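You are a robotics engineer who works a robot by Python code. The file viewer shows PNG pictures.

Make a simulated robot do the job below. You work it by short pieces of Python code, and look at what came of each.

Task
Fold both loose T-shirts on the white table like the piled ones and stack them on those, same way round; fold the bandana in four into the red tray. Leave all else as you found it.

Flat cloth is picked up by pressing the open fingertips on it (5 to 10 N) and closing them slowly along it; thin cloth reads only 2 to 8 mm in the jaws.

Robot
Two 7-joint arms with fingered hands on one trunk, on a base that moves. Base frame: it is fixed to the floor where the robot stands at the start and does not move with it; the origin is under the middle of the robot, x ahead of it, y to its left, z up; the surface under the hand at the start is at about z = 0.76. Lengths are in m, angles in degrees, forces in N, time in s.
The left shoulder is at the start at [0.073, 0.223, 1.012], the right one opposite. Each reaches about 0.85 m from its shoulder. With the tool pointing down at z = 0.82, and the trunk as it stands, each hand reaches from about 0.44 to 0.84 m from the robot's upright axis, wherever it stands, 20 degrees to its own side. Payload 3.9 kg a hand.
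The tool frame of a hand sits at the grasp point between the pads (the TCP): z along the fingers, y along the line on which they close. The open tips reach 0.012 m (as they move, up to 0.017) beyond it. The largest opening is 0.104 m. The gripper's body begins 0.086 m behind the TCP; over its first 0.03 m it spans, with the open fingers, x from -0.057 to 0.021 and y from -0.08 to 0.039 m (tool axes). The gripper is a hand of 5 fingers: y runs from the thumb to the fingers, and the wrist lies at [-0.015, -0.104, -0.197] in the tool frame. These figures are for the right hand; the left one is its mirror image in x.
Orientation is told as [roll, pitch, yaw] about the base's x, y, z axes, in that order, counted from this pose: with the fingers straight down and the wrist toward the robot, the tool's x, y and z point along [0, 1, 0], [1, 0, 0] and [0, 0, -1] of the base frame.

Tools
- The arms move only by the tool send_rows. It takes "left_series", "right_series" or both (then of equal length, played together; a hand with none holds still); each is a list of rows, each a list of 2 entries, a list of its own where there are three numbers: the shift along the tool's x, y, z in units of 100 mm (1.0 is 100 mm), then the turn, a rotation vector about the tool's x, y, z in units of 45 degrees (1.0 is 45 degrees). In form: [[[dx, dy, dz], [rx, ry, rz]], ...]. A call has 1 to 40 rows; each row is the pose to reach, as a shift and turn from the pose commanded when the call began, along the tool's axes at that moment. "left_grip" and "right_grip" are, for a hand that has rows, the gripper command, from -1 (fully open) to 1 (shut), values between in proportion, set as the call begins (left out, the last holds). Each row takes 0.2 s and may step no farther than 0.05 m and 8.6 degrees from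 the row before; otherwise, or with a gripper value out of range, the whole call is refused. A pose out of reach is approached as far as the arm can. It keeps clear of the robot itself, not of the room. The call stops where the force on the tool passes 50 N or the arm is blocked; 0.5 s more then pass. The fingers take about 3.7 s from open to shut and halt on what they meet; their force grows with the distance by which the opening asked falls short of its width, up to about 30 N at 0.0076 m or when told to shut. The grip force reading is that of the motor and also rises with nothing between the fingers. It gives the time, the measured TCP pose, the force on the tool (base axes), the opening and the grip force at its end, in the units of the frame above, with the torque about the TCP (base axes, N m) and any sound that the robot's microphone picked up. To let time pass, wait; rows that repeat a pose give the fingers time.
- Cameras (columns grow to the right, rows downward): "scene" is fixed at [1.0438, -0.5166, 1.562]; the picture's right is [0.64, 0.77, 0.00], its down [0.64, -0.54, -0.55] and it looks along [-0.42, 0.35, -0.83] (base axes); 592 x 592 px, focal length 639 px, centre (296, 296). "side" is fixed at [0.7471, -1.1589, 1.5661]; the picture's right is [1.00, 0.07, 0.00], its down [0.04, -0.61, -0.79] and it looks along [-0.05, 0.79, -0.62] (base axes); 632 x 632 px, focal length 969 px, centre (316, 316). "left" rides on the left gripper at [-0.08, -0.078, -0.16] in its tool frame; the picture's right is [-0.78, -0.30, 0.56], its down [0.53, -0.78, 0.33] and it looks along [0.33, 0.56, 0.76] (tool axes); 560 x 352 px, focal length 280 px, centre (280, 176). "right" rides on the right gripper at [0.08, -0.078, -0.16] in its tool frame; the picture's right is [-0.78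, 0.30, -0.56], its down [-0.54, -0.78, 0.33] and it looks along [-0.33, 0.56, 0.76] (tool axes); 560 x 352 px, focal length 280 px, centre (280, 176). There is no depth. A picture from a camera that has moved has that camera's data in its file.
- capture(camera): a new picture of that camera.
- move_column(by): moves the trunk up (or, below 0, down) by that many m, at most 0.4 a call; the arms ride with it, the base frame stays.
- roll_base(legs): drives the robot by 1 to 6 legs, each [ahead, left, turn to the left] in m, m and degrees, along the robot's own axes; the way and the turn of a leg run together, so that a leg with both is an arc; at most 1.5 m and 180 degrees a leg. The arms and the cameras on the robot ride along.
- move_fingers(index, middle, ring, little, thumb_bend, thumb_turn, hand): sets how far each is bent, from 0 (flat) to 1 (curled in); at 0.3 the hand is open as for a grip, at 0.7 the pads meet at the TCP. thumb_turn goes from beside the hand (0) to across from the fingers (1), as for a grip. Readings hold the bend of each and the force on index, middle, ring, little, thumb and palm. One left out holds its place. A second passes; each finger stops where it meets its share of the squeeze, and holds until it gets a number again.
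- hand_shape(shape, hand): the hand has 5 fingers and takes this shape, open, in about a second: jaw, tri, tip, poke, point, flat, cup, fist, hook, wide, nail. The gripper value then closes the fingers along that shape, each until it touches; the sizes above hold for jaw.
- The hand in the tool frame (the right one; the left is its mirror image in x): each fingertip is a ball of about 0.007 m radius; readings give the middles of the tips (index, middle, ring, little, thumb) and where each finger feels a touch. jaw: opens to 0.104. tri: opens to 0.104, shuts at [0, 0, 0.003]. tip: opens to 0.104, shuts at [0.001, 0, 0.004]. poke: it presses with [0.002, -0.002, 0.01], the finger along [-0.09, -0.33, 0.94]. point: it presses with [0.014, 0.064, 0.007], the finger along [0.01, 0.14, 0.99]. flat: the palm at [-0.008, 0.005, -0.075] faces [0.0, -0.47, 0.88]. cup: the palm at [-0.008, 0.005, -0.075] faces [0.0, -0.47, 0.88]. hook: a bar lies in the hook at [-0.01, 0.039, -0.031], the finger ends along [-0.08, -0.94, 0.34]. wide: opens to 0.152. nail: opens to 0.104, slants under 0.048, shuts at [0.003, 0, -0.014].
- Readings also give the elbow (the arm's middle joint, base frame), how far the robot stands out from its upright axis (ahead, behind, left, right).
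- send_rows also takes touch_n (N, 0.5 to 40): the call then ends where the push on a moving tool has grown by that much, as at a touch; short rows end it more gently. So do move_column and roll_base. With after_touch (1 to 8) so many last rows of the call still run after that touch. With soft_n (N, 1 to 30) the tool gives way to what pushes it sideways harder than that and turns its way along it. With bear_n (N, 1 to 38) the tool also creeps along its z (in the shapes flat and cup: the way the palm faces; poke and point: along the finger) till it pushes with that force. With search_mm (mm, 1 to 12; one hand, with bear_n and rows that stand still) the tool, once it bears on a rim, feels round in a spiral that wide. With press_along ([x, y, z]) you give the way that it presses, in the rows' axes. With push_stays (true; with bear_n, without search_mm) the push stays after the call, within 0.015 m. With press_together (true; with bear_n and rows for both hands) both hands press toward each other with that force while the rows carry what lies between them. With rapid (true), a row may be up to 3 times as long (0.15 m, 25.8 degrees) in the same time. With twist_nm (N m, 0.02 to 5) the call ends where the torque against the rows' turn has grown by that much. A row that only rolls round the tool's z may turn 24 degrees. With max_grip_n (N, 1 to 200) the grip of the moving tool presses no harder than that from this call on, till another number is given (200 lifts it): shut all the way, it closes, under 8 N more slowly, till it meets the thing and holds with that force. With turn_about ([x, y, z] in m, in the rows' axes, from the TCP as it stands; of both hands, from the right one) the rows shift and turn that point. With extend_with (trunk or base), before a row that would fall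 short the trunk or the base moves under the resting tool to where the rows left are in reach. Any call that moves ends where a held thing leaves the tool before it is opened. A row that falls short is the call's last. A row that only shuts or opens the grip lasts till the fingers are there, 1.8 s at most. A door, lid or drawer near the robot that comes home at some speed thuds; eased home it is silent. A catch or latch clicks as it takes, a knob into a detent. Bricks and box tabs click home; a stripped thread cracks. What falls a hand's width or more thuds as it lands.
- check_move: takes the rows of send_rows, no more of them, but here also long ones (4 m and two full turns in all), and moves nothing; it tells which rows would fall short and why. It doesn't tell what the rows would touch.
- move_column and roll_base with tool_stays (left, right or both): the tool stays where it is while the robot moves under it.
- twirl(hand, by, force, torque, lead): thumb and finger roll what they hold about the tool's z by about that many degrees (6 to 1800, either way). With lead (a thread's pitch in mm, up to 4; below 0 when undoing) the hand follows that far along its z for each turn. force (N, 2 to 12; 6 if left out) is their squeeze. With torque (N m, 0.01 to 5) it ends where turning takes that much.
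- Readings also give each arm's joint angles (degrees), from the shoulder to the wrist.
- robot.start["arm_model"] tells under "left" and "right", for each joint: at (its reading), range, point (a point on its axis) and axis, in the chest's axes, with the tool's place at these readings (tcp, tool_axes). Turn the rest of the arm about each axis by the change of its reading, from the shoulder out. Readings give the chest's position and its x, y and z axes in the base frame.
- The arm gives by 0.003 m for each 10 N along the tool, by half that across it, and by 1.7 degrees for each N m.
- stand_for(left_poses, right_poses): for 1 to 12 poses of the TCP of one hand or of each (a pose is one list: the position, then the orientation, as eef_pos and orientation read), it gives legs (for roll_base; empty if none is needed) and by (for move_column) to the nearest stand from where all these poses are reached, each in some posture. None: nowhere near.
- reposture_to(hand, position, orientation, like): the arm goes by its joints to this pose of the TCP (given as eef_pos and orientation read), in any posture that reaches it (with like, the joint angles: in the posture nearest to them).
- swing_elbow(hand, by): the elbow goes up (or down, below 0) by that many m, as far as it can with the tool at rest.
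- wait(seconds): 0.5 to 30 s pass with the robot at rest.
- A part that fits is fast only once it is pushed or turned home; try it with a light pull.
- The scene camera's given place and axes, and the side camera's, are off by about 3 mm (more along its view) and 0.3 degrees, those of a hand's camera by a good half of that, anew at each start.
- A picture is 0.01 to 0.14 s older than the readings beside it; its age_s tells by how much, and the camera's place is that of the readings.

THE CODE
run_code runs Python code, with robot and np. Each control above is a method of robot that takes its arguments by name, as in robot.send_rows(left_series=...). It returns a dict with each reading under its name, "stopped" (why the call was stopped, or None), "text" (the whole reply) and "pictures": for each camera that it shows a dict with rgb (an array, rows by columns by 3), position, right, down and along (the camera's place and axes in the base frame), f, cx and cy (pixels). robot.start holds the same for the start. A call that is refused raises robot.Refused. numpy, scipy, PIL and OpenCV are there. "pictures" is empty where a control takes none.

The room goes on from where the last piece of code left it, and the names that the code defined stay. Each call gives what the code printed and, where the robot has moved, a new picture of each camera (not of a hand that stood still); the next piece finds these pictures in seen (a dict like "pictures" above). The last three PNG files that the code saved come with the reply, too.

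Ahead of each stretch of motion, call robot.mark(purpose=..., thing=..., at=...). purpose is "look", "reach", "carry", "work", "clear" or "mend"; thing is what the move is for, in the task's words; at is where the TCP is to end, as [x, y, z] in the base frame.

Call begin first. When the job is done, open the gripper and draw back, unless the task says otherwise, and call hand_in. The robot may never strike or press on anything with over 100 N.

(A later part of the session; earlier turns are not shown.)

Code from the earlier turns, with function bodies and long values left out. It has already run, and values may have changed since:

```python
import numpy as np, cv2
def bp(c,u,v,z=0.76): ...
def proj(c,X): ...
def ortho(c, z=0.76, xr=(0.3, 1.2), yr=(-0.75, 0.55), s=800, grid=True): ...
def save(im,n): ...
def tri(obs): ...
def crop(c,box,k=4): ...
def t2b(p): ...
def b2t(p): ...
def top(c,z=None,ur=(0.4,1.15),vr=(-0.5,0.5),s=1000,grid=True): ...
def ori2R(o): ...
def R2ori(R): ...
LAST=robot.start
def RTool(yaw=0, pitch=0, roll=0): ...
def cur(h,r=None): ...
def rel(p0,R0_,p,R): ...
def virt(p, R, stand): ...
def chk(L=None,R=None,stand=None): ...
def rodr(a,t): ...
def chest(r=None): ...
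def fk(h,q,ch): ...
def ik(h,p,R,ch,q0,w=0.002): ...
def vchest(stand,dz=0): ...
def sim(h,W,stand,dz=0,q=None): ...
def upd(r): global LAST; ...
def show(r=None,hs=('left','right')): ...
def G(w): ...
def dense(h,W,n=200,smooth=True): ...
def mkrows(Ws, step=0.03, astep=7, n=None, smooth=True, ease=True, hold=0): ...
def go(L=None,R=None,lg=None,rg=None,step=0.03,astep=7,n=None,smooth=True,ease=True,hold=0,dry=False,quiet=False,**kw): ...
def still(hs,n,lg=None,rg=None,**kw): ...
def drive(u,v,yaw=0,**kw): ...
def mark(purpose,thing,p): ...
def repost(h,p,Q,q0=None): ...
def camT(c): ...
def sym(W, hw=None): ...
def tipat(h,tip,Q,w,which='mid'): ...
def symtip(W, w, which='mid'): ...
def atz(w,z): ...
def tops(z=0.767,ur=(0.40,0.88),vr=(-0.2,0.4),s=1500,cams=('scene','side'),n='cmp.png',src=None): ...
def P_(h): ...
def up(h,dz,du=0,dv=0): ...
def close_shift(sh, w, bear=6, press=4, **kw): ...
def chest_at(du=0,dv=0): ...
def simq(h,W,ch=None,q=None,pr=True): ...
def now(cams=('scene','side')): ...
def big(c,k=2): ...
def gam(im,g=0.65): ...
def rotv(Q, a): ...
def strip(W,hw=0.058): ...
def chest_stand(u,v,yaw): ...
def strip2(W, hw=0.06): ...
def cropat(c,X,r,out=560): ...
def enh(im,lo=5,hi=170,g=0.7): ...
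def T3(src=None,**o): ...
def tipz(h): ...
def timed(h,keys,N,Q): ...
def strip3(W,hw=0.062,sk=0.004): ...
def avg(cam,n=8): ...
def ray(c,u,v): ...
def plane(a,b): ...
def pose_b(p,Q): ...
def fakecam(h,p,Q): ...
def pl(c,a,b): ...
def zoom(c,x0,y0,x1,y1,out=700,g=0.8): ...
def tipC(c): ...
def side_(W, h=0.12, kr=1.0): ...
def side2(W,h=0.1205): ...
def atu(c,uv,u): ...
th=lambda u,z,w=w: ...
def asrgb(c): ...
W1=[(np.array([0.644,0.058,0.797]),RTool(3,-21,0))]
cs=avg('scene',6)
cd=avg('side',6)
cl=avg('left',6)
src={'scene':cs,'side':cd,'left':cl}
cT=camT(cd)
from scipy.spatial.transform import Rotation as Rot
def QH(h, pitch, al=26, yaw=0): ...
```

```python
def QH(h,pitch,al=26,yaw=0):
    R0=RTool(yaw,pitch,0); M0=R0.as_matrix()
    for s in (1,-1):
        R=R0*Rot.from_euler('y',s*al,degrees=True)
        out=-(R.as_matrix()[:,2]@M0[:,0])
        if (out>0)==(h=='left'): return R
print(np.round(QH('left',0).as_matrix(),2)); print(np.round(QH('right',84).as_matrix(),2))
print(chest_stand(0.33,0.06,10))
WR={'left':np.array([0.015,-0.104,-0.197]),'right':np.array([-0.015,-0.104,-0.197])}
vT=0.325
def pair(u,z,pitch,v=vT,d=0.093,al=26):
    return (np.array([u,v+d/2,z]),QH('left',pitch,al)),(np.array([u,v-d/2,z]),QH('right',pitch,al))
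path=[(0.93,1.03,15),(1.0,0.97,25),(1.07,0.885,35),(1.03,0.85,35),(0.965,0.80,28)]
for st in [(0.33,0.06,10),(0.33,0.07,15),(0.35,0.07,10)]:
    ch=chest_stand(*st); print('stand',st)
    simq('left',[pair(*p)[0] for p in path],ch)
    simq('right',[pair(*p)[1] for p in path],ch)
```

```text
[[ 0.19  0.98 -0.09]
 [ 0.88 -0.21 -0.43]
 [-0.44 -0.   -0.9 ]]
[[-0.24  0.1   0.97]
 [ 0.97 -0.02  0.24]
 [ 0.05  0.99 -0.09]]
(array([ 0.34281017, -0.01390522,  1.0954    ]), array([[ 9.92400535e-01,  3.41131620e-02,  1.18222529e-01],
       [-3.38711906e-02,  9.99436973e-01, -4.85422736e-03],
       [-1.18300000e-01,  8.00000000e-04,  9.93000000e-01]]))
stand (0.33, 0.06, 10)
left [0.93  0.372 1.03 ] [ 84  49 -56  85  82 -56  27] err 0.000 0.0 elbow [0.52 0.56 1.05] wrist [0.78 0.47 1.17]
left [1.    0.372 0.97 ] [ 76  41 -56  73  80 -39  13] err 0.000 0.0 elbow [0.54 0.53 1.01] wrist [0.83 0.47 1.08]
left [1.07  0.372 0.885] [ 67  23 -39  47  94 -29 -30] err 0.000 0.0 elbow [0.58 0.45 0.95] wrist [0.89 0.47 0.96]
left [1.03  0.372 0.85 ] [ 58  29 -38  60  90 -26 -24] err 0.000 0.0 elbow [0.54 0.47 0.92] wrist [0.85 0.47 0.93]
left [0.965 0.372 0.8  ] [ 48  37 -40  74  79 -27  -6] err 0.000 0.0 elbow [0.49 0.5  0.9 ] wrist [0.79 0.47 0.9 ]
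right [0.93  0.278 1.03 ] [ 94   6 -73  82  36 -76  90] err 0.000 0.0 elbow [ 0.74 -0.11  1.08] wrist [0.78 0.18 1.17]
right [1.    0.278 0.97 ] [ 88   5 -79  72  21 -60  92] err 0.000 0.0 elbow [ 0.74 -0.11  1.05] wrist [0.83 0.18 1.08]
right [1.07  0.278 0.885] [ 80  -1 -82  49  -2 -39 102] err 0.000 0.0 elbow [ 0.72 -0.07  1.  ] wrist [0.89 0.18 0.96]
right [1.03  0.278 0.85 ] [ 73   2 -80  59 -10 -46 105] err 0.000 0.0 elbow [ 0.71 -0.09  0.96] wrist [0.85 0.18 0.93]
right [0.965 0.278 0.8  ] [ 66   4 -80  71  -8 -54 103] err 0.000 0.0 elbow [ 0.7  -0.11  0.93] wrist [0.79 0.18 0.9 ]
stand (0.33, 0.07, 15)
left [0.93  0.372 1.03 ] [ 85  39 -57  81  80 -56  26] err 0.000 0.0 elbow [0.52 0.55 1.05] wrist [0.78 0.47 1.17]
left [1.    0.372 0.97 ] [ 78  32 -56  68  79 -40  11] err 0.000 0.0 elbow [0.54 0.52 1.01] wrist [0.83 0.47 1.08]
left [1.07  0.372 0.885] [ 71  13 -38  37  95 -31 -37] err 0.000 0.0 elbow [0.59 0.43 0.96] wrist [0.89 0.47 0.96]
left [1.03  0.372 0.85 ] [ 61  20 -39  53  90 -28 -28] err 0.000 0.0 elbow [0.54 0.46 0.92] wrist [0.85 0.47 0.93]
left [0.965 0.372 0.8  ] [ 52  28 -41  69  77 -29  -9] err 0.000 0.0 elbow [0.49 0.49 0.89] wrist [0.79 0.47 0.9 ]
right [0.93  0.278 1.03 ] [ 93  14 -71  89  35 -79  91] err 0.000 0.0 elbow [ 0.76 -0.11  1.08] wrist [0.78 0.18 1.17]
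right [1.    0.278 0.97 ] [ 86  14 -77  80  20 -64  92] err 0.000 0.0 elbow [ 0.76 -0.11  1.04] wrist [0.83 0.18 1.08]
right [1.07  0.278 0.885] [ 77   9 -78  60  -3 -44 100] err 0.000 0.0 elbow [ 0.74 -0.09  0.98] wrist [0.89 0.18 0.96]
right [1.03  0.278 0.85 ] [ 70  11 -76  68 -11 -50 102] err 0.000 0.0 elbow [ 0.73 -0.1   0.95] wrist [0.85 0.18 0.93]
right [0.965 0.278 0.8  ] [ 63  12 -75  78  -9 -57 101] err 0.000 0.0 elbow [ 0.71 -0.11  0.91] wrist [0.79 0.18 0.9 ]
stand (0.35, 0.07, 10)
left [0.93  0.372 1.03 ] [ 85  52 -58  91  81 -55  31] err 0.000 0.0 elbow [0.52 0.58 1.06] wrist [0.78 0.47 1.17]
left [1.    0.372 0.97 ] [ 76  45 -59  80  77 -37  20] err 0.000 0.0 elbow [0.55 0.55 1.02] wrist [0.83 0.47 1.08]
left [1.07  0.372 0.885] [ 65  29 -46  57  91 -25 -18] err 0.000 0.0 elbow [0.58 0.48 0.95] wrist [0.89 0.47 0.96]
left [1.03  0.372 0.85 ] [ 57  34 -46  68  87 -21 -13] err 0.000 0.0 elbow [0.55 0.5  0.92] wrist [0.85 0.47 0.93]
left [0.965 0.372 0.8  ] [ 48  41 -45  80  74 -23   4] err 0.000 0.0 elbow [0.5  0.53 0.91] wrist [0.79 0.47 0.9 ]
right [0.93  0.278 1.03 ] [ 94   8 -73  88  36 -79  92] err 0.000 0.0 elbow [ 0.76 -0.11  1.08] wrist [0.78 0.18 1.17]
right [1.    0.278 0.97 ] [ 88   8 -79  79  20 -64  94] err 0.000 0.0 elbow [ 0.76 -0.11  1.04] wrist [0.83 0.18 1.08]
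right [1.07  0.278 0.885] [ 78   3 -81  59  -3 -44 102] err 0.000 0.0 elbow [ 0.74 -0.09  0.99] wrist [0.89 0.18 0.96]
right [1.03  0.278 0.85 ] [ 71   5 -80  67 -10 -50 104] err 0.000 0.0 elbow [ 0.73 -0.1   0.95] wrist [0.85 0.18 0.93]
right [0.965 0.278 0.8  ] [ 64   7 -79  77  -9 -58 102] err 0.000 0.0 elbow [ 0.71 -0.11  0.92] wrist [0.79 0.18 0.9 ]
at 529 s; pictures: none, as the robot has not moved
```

```python
for st in [(0.32,0.04,12),(0.32,0.03,10)]:
    ch=chest_stand(*st); print('stand',st)
    simq('left',[pair(*p,v=0.318)[0] for p in path[2:3]],ch)
    simq('right',[pair(*p,v=0.318)[1] for p in path[2:3]],ch)
vL,vR=0.110,0.016
QL,QR=QH('left',84),QH('right',84)
AL=[(np.array([0.56,0.11,0.90]),QH('left',38,10)),(np.array([0.43,0.13,0.86]),QH('left',68,22)),(np.array([0.385,0.132,0.775]),QL)]
AR=[(np.array([0.46,-0.16,0.96]),QH('right',38,8)),(np.array([0.41,-0.05,0.87]),QH('right',68,22)),(np.array([0.385,-0.006,0.775]),QR)]
GL=[(np.array([0.40,0.125,0.745]),QL),(np.array([0.45,vL,0.745]),QL),(np.array([0.431,vL,0.765]),QL)]
GR=[(np.array([0.40,0.001,0.745]),QR),(np.array([0.45,vR,0.745]),QR),(np.array([0.431,vR,0.765]),QR)]
go(L=AL+GL,R=AR+GR,dry=True,step=0.035,astep=8)
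simq('left',AL+GL); simq('right',AR+GR)
```

```text
stand (0.32, 0.04, 12)
left [1.07  0.364 0.885] [ 70  15 -27  33  91 -36 -42] err 0.000 0.0 elbow [0.59 0.4  0.97] wrist [0.89 0.46 0.96]
right [1.07  0.272 0.885] [ 77  -3 -74  44  -6 -37  97] err 0.000 0.0 elbow [ 0.71 -0.07  0.99] wrist [0.89 0.17 0.96]
stand (0.32, 0.03, 10)
left [1.07  0.364 0.885] [  89   27 -106   36   15   22  102] err 0.000 0.0 elbow [0.6  0.44 1.05] wrist [0.89 0.46 0.96]
right [1.07  0.272 0.885] [ 80  -9 -79  36  -4 -34 100] err 0.000 0.0 elbow [ 0.7  -0.06  1.  ] wrist [0.89 0.17 0.96]
rows 18 ['every row is in reach']
left [0.56 0.11 0.9 ] [ 62  51 -70 121  -2 -59  84] err 0.000 0.0 elbow [0.21 0.42 0.97] wrist [0.36 0.16 0.99]
left [0.43 0.13 0.86] [ 38  65 -84 125 -83 -62 135] err 0.000 0.0 elbow [0.11 0.47 0.96] wrist [0.23 0.22 0.83]
left [0.385 0.132 0.775] [  33   54  -94   99 -111  -84  151] err 0.000 0.0 elbow [0.12 0.43 0.9 ] wrist [0.2  0.23 0.69]
left [0.4   0.125 0.745] [  34   48  -95   90 -110  -86  153] err 0.000 0.0 elbow [0.13 0.41 0.88] wrist [0.22 0.22 0.66]
left [0.45  0.11  0.745] [  39   43  -96   84 -106  -83  156] err 0.000 0.0 elbow [0.16 0.39 0.88] wrist [0.27 0.21 0.66]
left [0.431 0.11  0.765] [  39   47  -96   92 -107  -82  152] err 0.000 0.0 elbow [0.15 0.41 0.89] wrist [0.25 0.21 0.68]
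right [ 0.46 -0.16  0.96] [ 60  46 -63 143   1 -88  76] err 0.003 0.2 elbow [ 0.24 -0.49  0.95] wrist [ 0.26 -0.2   1.05]
right [ 0.41 -0.05  0.87] [ 38  35 -87 124 -74 -71 104] err 0.000 0.0 elbow [ 0.19 -0.44  0.85] wrist [ 0.21 -0.14  0.84]
right [ 0.385 -0.006  0.775] [  32   24  -93   92 -105  -78  127] err 0.000 0.0 elbow [ 0.17 -0.38  0.81] wrist [ 0.2  -0.11  0.69]
right [0.4   0.001 0.745] [  31   20  -91   83 -108  -78  133] err 0.000 0.0 elbow [ 0.17 -0.36  0.8 ] wrist [ 0.22 -0.1   0.66]
right [0.45  0.016 0.745] [  35   16  -90   75 -105  -76  137] err 0.000 0.0 elbow [ 0.19 -0.34  0.81] wrist [ 0.27 -0.08  0.66]
right [0.431 0.016 0.765] [  34   18  -90   83 -105  -74  132] err 0.000 0.0 elbow [ 0.18 -0.35  0.81] wrist [ 0.25 -0.08  0.68]
at 529 s; pictures: scene, side
```

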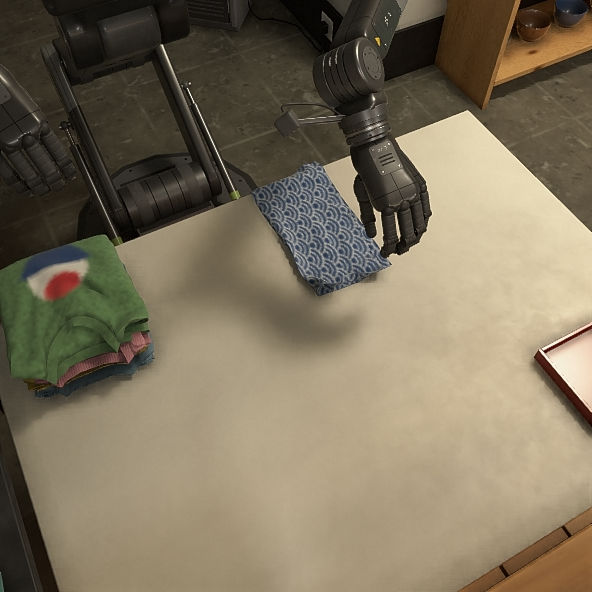

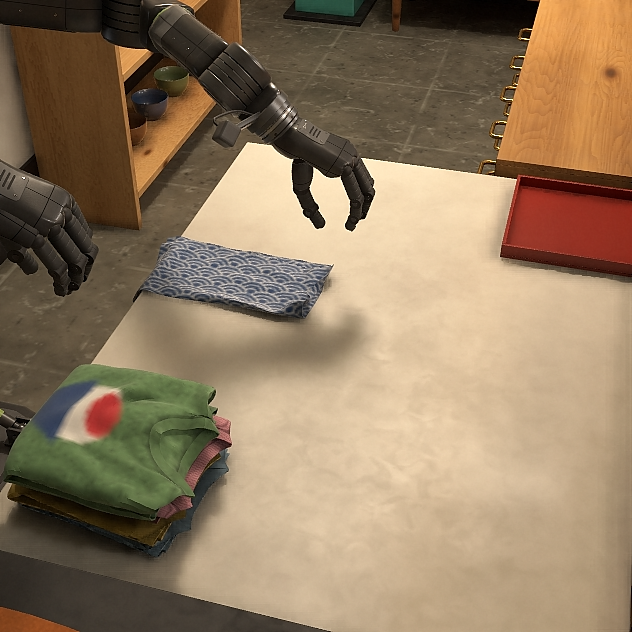

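```python
AR[0]=(np.array([0.50,-0.16,0.955]),QH('right',36,8))
AR[1]=(np.array([0.425,-0.05,0.865]),QH('right',68,22))
mark('reach','bandana',AL[-1][0])
go(L=AL,R=AR,lg=G(0.07),rg=G(0.07),step=0.03,astep=6.5)
cs=avg('scene',6); cd=avg('side',6); cl=avg('left',6); cr=avg('right',6)
save(zoom(cl,160,0,560,351,1000,0.6),'a.png')
save(zoom(cr,0,0,400,351,1000,0.6),'b.png')
save(zoom(cd,20,170,250,370,900,0.7),'c.png')
```

```text
t 533.1 stopped None base [-0.012 -0.043] 0.5 chest z 1.095
  left [0.3847 0.1346 0.7754] ori [-23.9 -83.9  -2.4] F [-0.6  0.4 -0.3] w 0.0683 gf 0.0 ff [0.0, 0.1, 0.0, 0.0, 0.0, 0.1] q [  29   54  -88   99 -113  -81  152]
  right [ 0.3853 -0.0061  0.7741] ori [ 24. -84.   2.] F [1.8 3.  0. ] w 0.0689 gf 0.2 ff [0.1, 0.1, 0.0, 0.1, 0.1, 0.0] q [  36   24  -99   93 -102  -81  126]
  > left joints allow a turn about the tool's z of: [180.0, -40.0]
  > right joints allow a turn about the tool's z of: [100.0, -250.0]
at 533 s; pictures: scene, right, left, side, a.png, b.png, c.png
```

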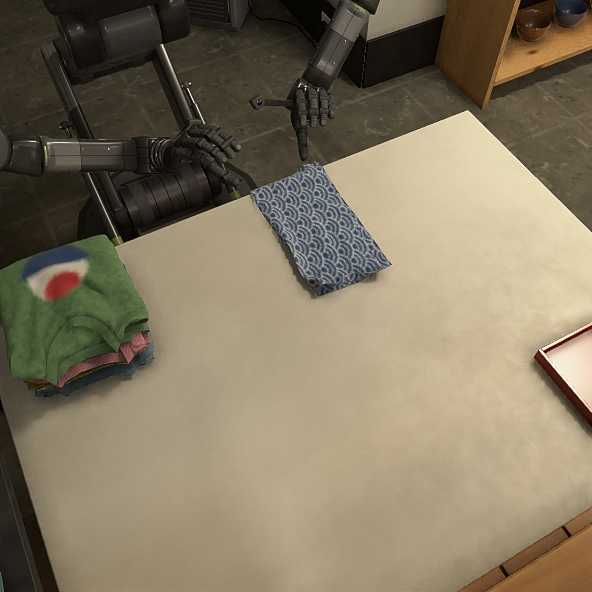

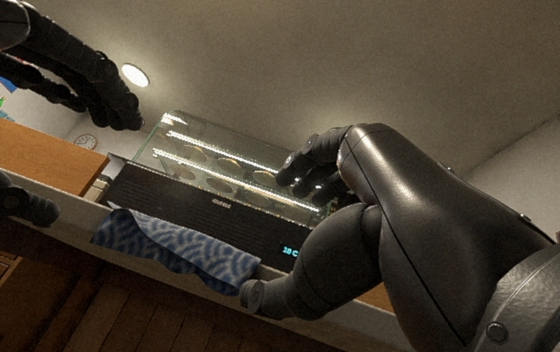

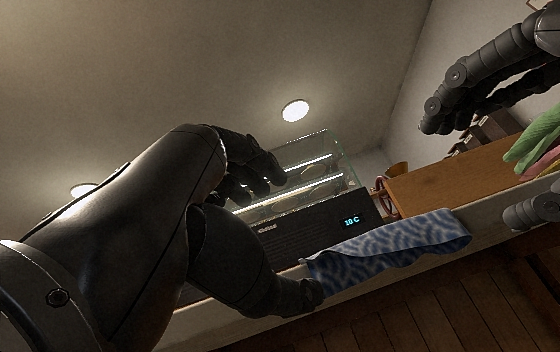

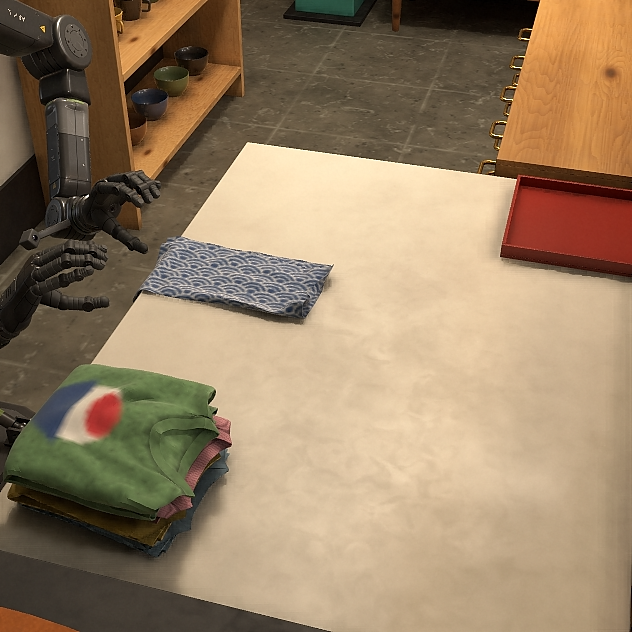

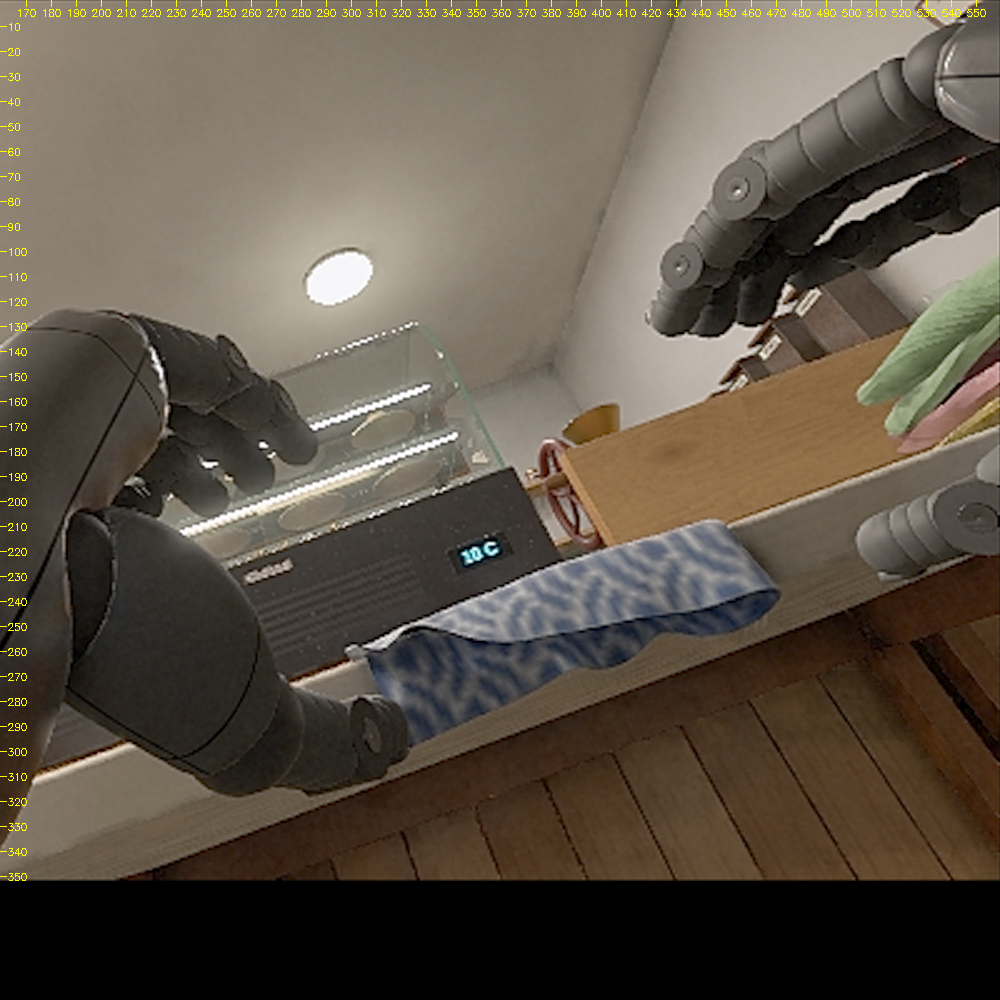

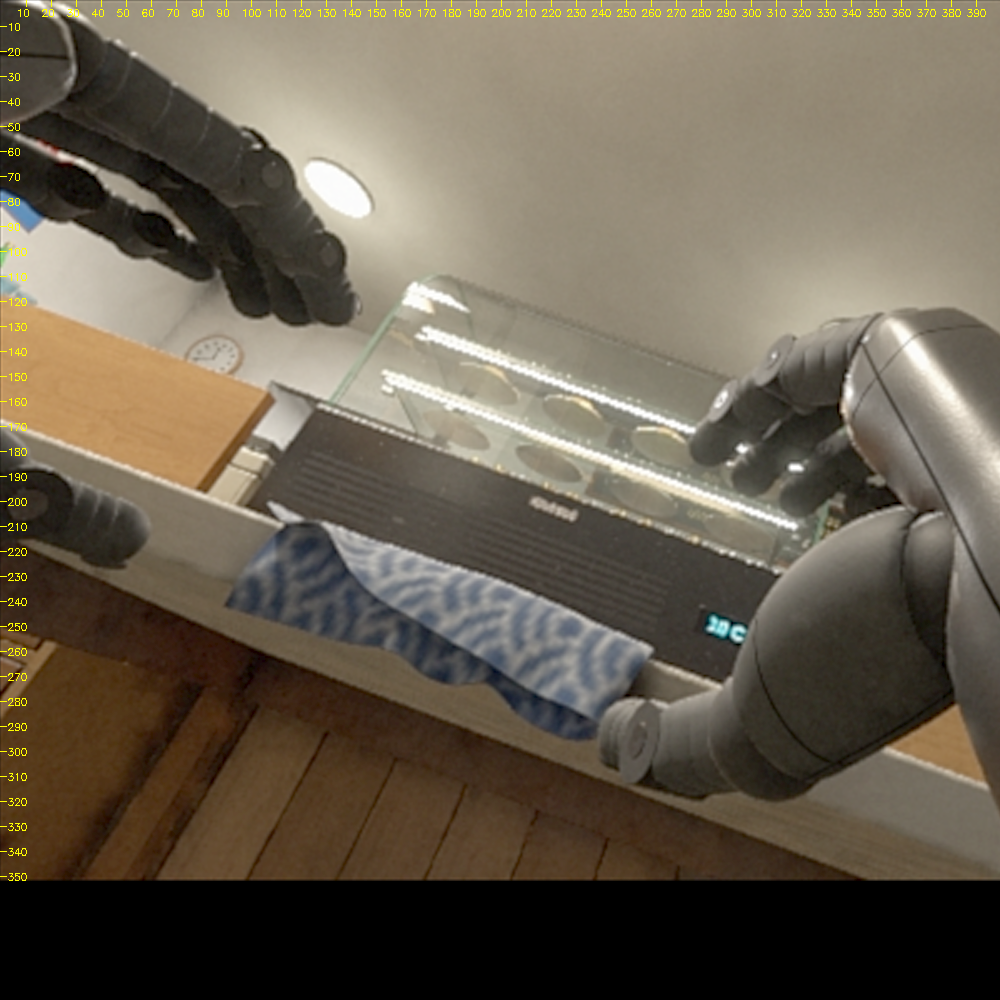

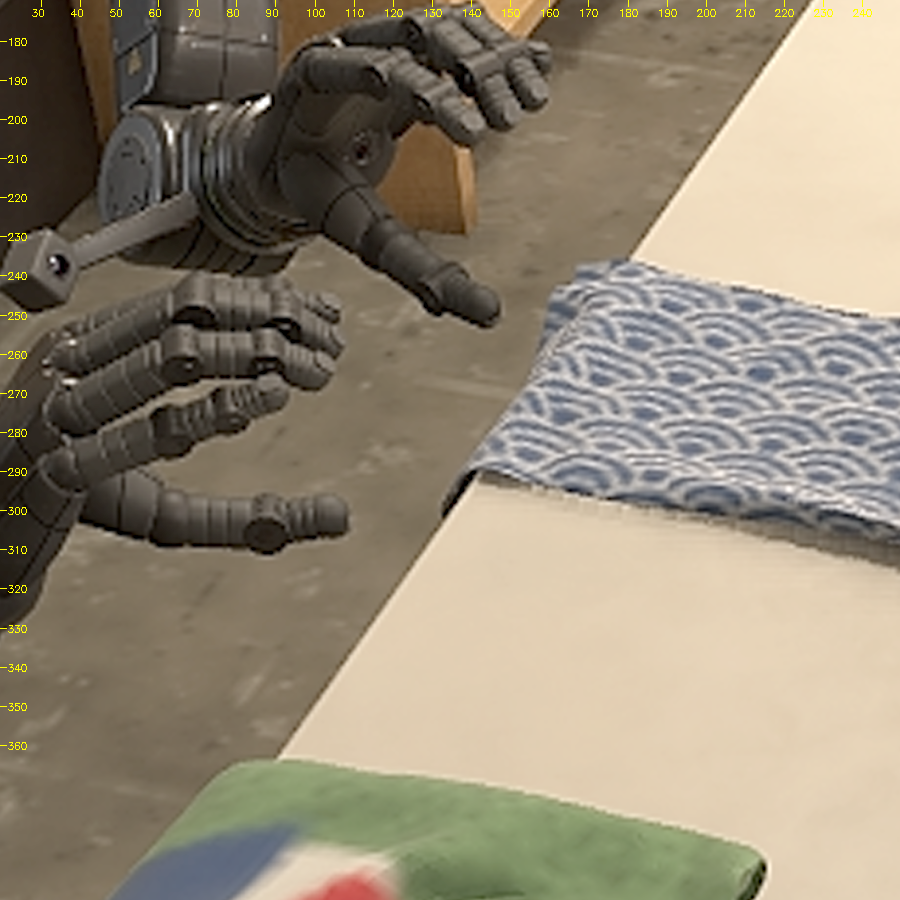

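```python
src={'scene':cs,'side':cd,'left':cl,'right':cr}
print('top open corner',T3(src,left=(298,259),right=(107,201)))
print('wave top',T3(src,left=(324,250),right=(126,208)))
print('bottom open corner (at u .44)',atu(camT(cr),(90,241),0.441))
print('fold corner',T3(src,left=(471,237),side=(133,302)))
print('bottom wave',T3(src,left=(425,252),right=(193,272)))
print('top edge mid', atu(camT(cl),(385,254),0.432), atu(camT(cr),(170,252),0.432))
# table edge in hand cams
for c,px in ((cl,[(180,307),(290,266),(500,191)]),(cr,[(10,171),(80,196),(275,268)])):
    print([np.round(bp(camT(c),x,y,0.762),4) for x,y in px])
for c,px in ((cl,[(240,328),(400,270),(490,233)]),(cr,[(10,208),(150,262),(330,329)])):
    print([np.round(atu(camT(c),(x,y),0.445),4) for x,y in px])
print(LAST['left_fingertips']); print(LAST['right_fingertips'])
for h,Q in (('left',QL),('right',QR)):
    print(h,np.round(Q.apply(np.array(LAST[h+'_fingertips'])),4))
```

```text
[0.435 0.134 0.763] [[0.1, 0.1], [0.1, -0.1]]
top open corner [0.43452439 0.13394989 0.76269857]
[0.426 0.112 0.761] [[-0.0, -0.2], [-0.0, 0.2]]
wave top [0.42575056 0.11216558 0.76073682]
bottom open corner (at u .44) [0.441  0.1303 0.7299]
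[0.421 0.008 0.732] [[-0.8, -0.2], [-0.2, 0.3]]
fold corner [0.4208512  0.00806158 0.7317123 ]
[0.427 0.041 0.734] [[-0.2, -0.5], [-0.2, 0.4]]
bottom wave [0.42707915 0.04123073 0.73371111]
top edge mid [0.432  0.0681 0.7426] [0.432  0.0655 0.7422]
[array([0.447 , 0.2412, 0.762 ]), array([0.4466, 0.1424, 0.762 ]), array([ 0.4609, -0.064 ,  0.762 ])]
[array([0.4563, 0.2405, 0.762 ]), array([0.452 , 0.1678, 0.762 ]), array([ 0.4509, -0.0177,  0.762 ])]
[array([0.445 , 0.1955, 0.7305]), array([0.445 , 0.0595, 0.7287]), array([ 0.445 , -0.0217,  0.7308])]
[array([0.445 , 0.2063, 0.7321]), array([0.445 , 0.0802, 0.7312]), array([ 0.445 , -0.0736,  0.7317])]
[[-0.0055, 0.0424, 0.0035], [0.0116, 0.0418, 0.004], [0.0282, 0.0412, 0.0005], [0.0429, 0.0444, -0.0127], [0.0004, -0.0434, 0.0031]]
[[0.0058, 0.0422, 0.0037], [-0.0111, 0.042, 0.004], [-0.028, 0.0417, -0.0004], [-0.042, 0.0449, -0.0134], [0.0005, -0.0421, 0.0024]]
left [[ 0.0037 -0.0074  0.0421]
 [ 0.0145  0.0058  0.0407]
 [ 0.0219  0.021   0.0396]
 [ 0.021   0.0406  0.0434]
 [-0.0018 -0.0006 -0.0435]]
right [[ 0.0065  0.0056  0.0419]
 [ 0.0108 -0.0107  0.0409]
 [ 0.0105 -0.0282  0.0402]
 [ 0.0016 -0.045   0.044 ]
 [-0.0021  0.002  -0.0421]]
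at 533 s; pictures: none, as the robot has not moved
```

```python
mark('reach','bandana',np.array([0.447,0.092,0.730]))
go(L=[(np.array([0.41,0.112,0.748]),QL),(np.array([0.445,0.097,0.745]),QL),(np.array([0.466,0.092,0.739]),QL)],
   R=[(np.array([0.405,0.005,0.753]),QR),(np.array([0.43,0.013,0.750]),QR),(np.array([0.452,0.017,0.750]),QR)],step=0.014)
still(['left'],5,bear_n=2.5,press_along=[0,-1,0])
p=P_('left'); print(p)
mark('work','bandana',np.array([0.447,0.092,p[2]]))
go(L=[(np.array([p[0]-0.019,p[1],p[2]]),QL)],step=0.004,bear_n=2.5,press_along=[0,-1,0])
cs=avg('scene',6); cd=avg('side',6); cl=avg('left',6); cr=avg('right',6)
save(zoom(cl,160,60,560,351,1000,0.6),'a.png')
save(zoom(cr,0,60,400,351,1000,0.6),'b.png')
save(zoom(cd,90,190,350,350,1000,0.7),'c.png')
```

```text
t 535.9 stopped None base [-0.012 -0.043] 0.5 chest z 1.095
  left [0.4667 0.0916 0.7393] ori [-25.1 -83.9  -0.7] F [-0.7  0.  -0.4] w 0.0683 gf 0.1 ff [0.0, 0.0, 0.0, 0.0, 0.0, 0.0] q [  34   40  -86   81 -111  -77  157]
  right [0.4517 0.0175 0.7502] ori [ 23.9 -84.    2.1] F [ 1.8  3.  -0.4] w 0.0689 gf 0.1 ff [0.1, 0.1, 0.1, 0.0, 0.0, 0.1] q [  39   16  -96   76 -100  -79  136]
  > left joints allow a turn about the tool's z of: [170.0, -30.0]
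  > right joints allow a turn about the tool's z of: [80.0, -90.0]
t 537.2 stopped None base [-0.012 -0.043] 0.5 chest z 1.095
  left [0.4653 0.0915 0.7338] ori [-24.6 -84.   -1.2] F [-0.3  0.   0.7] w 0.0683 gf 0.0 ff [0.0, 0.0, 0.0, 1.0, 0.0, 0.1] q [  34   39  -86   80 -111  -78  158]
  > left joints allow a turn about the tool's z of: [170.0, -30.0]
[0.46526494 0.09146012 0.7338    ]
t 539.1 stopped None base [-0.012 -0.043] 0.5 chest z 1.095
  left [0.446  0.092  0.7282] ori [-25.2 -83.9  -1.1] F [-0.3  0.1 -0.3] w 0.0683 gf 0.0 ff [0.0, 0.0, 0.0, 0.1, 0.1, 0.0] q [  32   40  -86   81 -112  -79  157]
  > left joints allow a turn about the tool's z of: [170.0, -30.0]
at 539 s; pictures: scene, right, left, side, a.png, b.png, c.png
```

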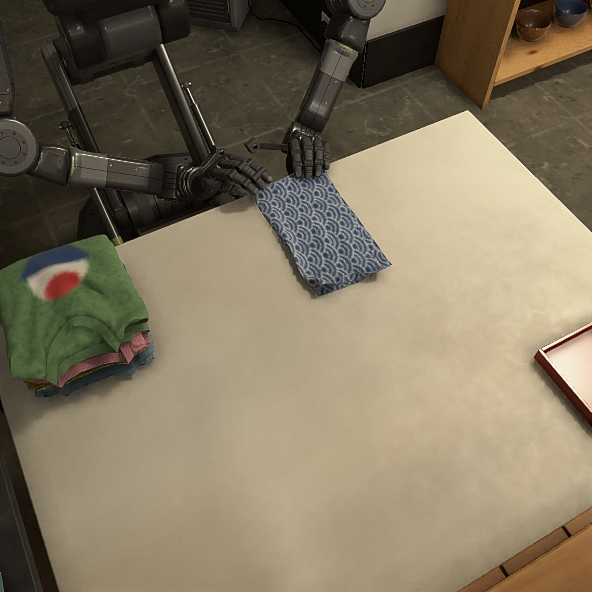

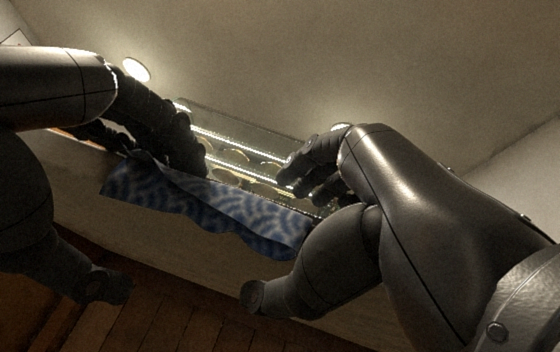

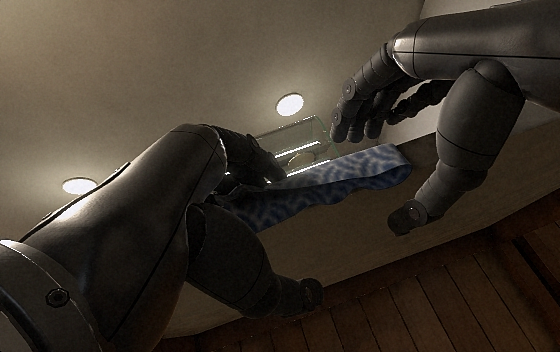

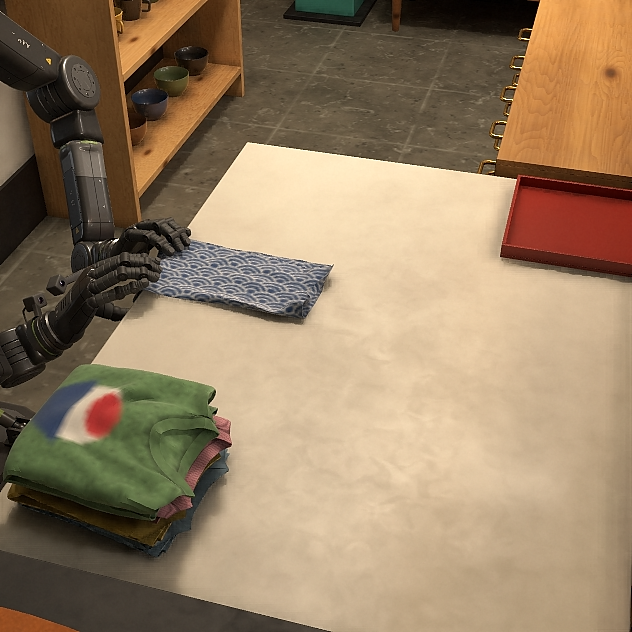

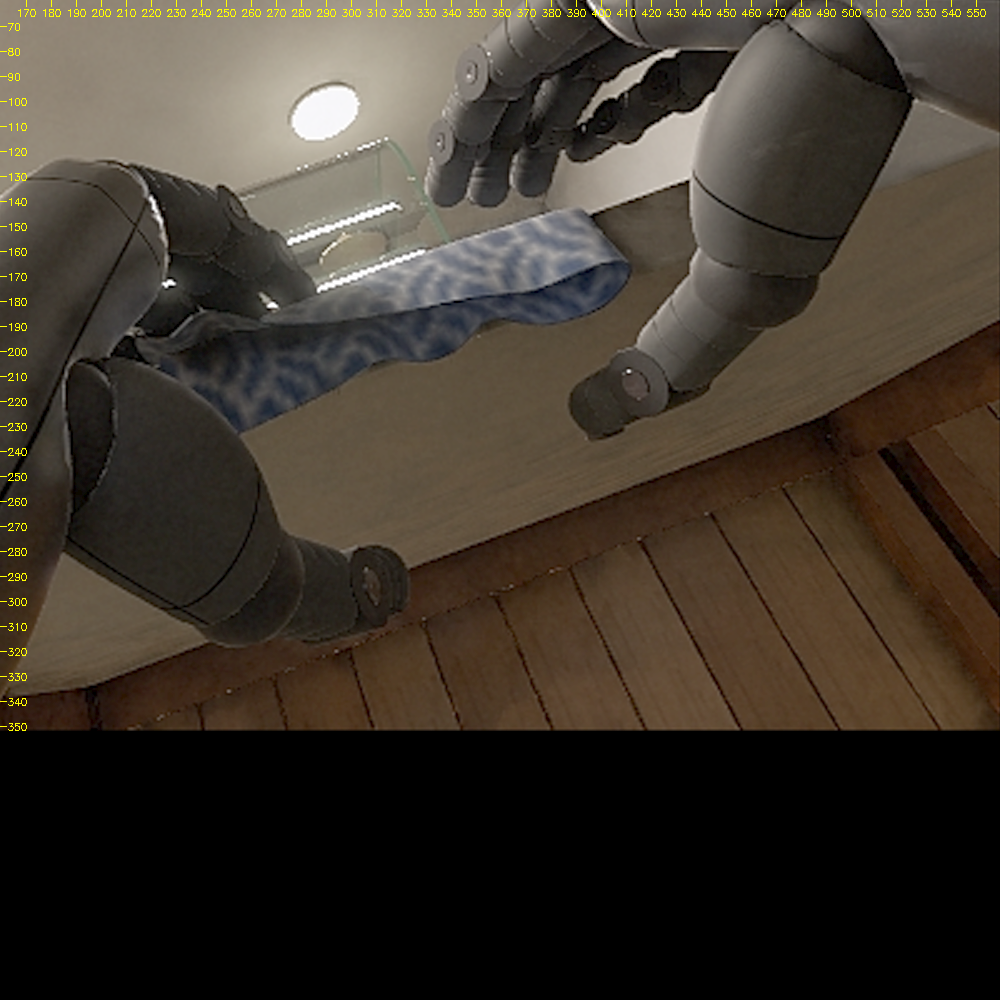

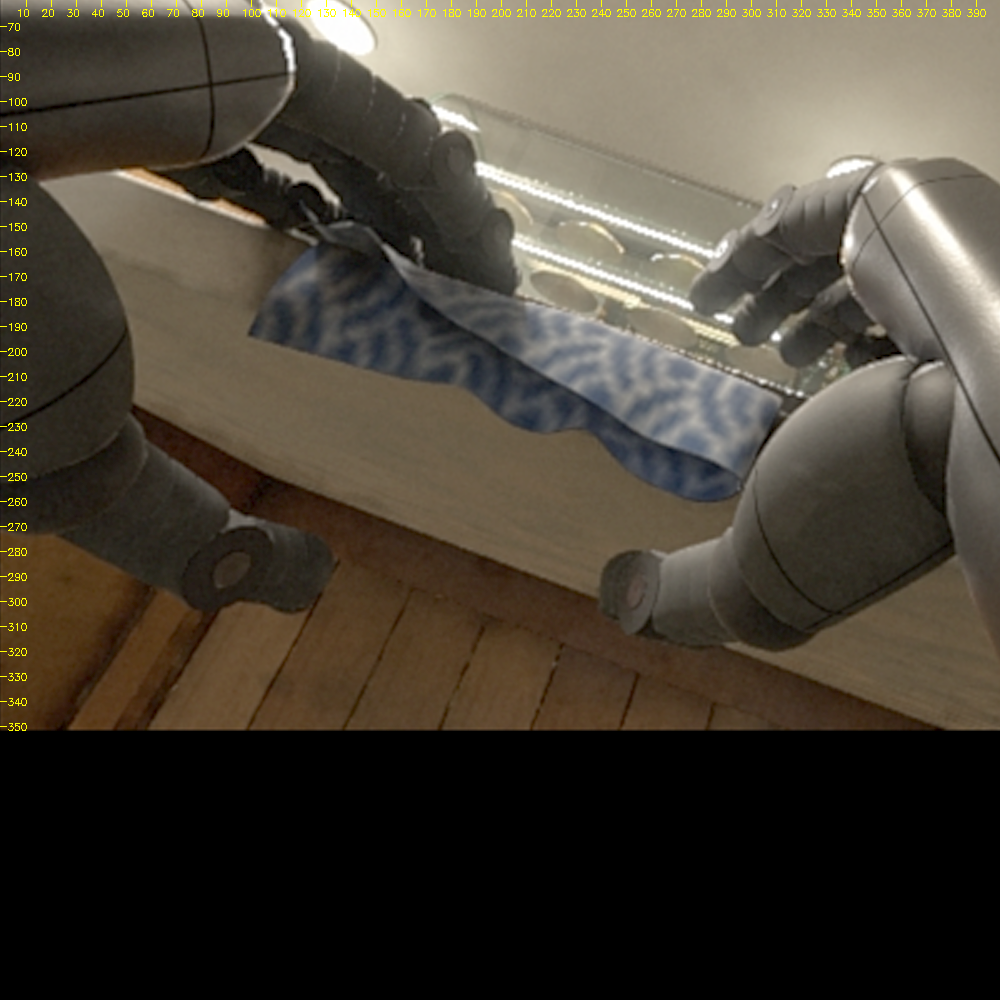

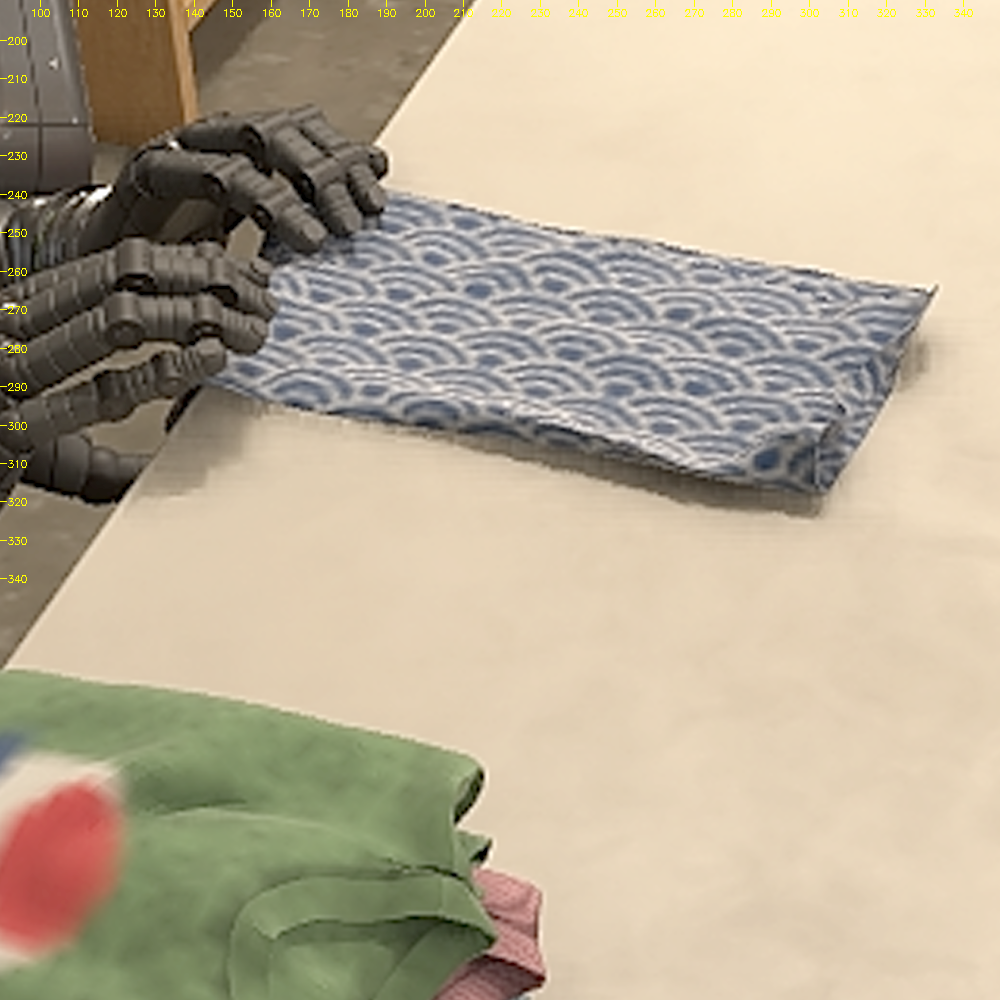

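```python
def tipsT(h):
    p,Q=cur(h)[:2] if isinstance(cur(h),tuple) else (None,None)
    return p,Q
c=cur('left'); print(c)
def tips(h):
    pb=np.array(LAST[h+'_eef_pos']); Q=cur(h)[1]
    return np.array([b2t(pb+Q.apply(t)) for t in np.array(LAST[h+'_fingertips'])])
print(np.round(tips('left'),4)); print(np.round(tips('right'),4))
print(LAST['text'][:1500])
save(zoom(cd,140,205,210,275,900,0.7),'a.png')
save(zoom(cs,275,125,345,195,900,0.7),'b.png')
save(zoom(cr,90,110,230,220,900,0.5),'c.png')
```

```text
(array([ 0.4554, -0.0035,  0.7282]), Rotation.from_matrix(array([[ 0.61880069,  0.10345646,  0.77870564],
                            [ 0.78424396, -0.02426549, -0.6199779 ],
                            [-0.04524504,  0.99433794, -0.09615061]])))
[[0.4512 0.0855 0.7703]
 [0.4591 0.1006 0.7689]
 [0.4633 0.117  0.7678]
 [0.4583 0.136  0.7716]
 [0.4443 0.0911 0.6847]]
[[ 0.4568  0.0245  0.7922]
 [ 0.4644  0.0094  0.7912]
 [ 0.4678 -0.0077  0.7906]
 [ 0.4626 -0.026   0.7945]
 [ 0.4491  0.0188  0.7082]]
clock: 539.1
left_eef_pos: [0.4554, -0.0035, 0.7282]
left_orientation: [-25.2, -83.9, -13.2]
left_wrist_force: [-0.3, 0.2, -0.3]
left_moment: [-0.05, 0.03, 0.01]
left_grip_width: 0.0683
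left_gripper_force: 0.0
left_shape: jaw
left_bend: [0.43, 0.43, 0.43, 0.43, 0.44, 0.99]
left_finger forces: [0.0, 0.0, 0.0, 0.1, 0.1, 0.0]
left_fingertips: [[-0.0055, 0.0424, 0.0035], [0.0116, 0.0418, 0.004], [0.0282, 0.0412, 0.0005], [0.0429, 0.0444, -0.0127], [0.0004, -0.0434, 0.0031]]
left_joint angles: [32.2, 40.0, -86.5, 81.1, -112.4, -79.1, 156.9]
left_elbow: [0.219, 0.336, 0.853]
right_eef_pos: [0.4452, -0.0776, 0.7503]
right_orientation: [23.8, -84.0, -9.9]
right_wrist_force: [2.2, 2.6, -0.4]
right_moment: [0.15, -0.06, -0.14]
right_grip_width: 0.0689
right_gripper_force: 0.1
right_shape: jaw
right_bend: [0.43, 0.43, 0.43, 0.43, 0.44, 0.99]
right_finger forces: [0.1, 0.0, 0.1, 0.1, 0.0, 0.0]
right_fingertips: [[0.0058, 0.0422, 0.0037], [-0.0111, 0.042, 0.004], [-0.028, 0.0417, -0.0004], [-0.042, 0.0449, -0.0134], [0.0005, -0.0421, 0.0024]]
right_joint angles: [39.4, 15.9, -95.6, 76.5, -99.6, -78.6, 135.6]
right_elbow: [0.133, -0.373, 0.82]
left joints allow a turn about the tool's z of: [170.0, -30.0]
trunk travel left (down, up): [-0.211, 0.18]
robot x, y, heading: [-0.0205, -0.0399, -11.6]
stands out: [0.49, 0.41, 0.49, 0.36]
chest position: [-0.0147, -0.0423, 1.095]
chest axes: [[0.9733, -0.1974, -0.1173], [0.1986, 0.9801, -0.0009], [0.1151, -0.0224, 0.9931]]
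at 539 s; pictures: a.png, b.png, c.png
```

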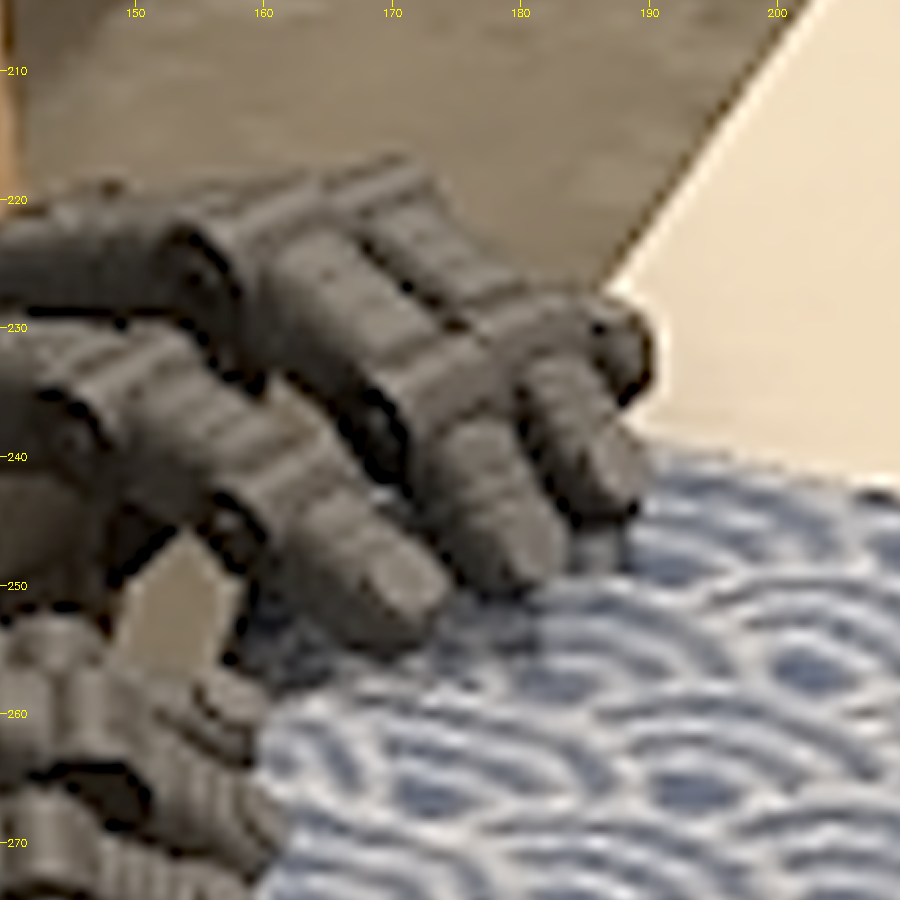

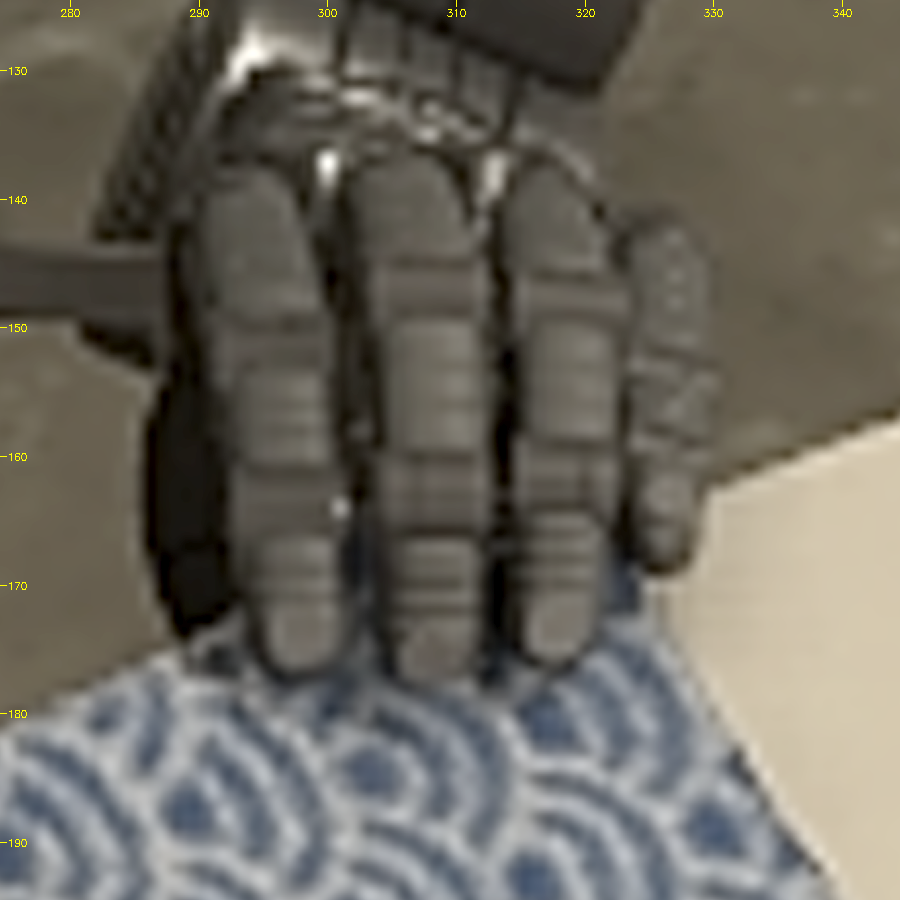

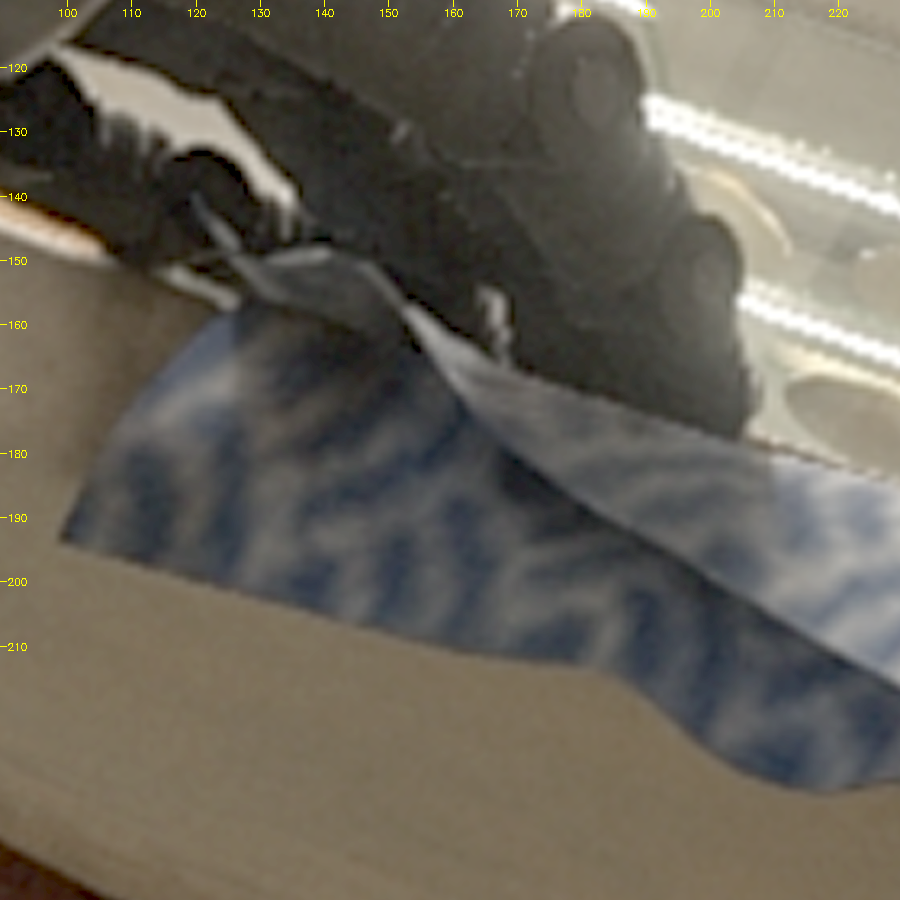

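```python
QD=RTool(-24,68,0)
def tcp_for(h,tipT,Q,i):
    t=np.array(LAST[h+'_fingertips'][i]); off=b2t(Q.apply(t))-b2t(np.zeros(3))
    return np.array(tipT)-off
pa=tcp_for('left',[0.470,0.100,0.778],RTool(-25,76,0),1); pb_=tcp_for('left',[0.487,0.100,0.7715],QD,1)
print(pa,pb_)
mark('reach','bandana',pb_)
go(L=[(pa,RTool(-25,76,0)),(pb_,QD)],step=0.008,astep=4,quiet=True)
dn=list(QD.inv().apply([0,0,-1.0]))
still(['left'],6,bear_n=3,press_along=dn)
print(np.round(tips('left'),4))
```

```text
[0.45241519 0.09540075 0.73840933] [0.46458895 0.09728026 0.73424214]
t 542.4 stopped None base [-0.012 -0.043] 0.5 chest z 1.095
  left [0.4645 0.0968 0.728 ] ori [ -0.4 -68.5 -23.7] F [-1.2  0.2  2.5] w 0.0715 gf 0.2 ff [0.0, 0.0, 0.0, 0.0, 0.0, 0.0] q [ 34  48 -84  95 -99 -60 145]
  > left joints allow a turn about the tool's z of: [240.0, -210.0]
[[0.4807 0.0834 0.7674]
 [0.487  0.0985 0.7674]
 [0.4898 0.115  0.7682]
 [0.4861 0.1343 0.7739]
 [0.4528 0.1024 0.6865]]
at 542 s; pictures: scene, left, side
```

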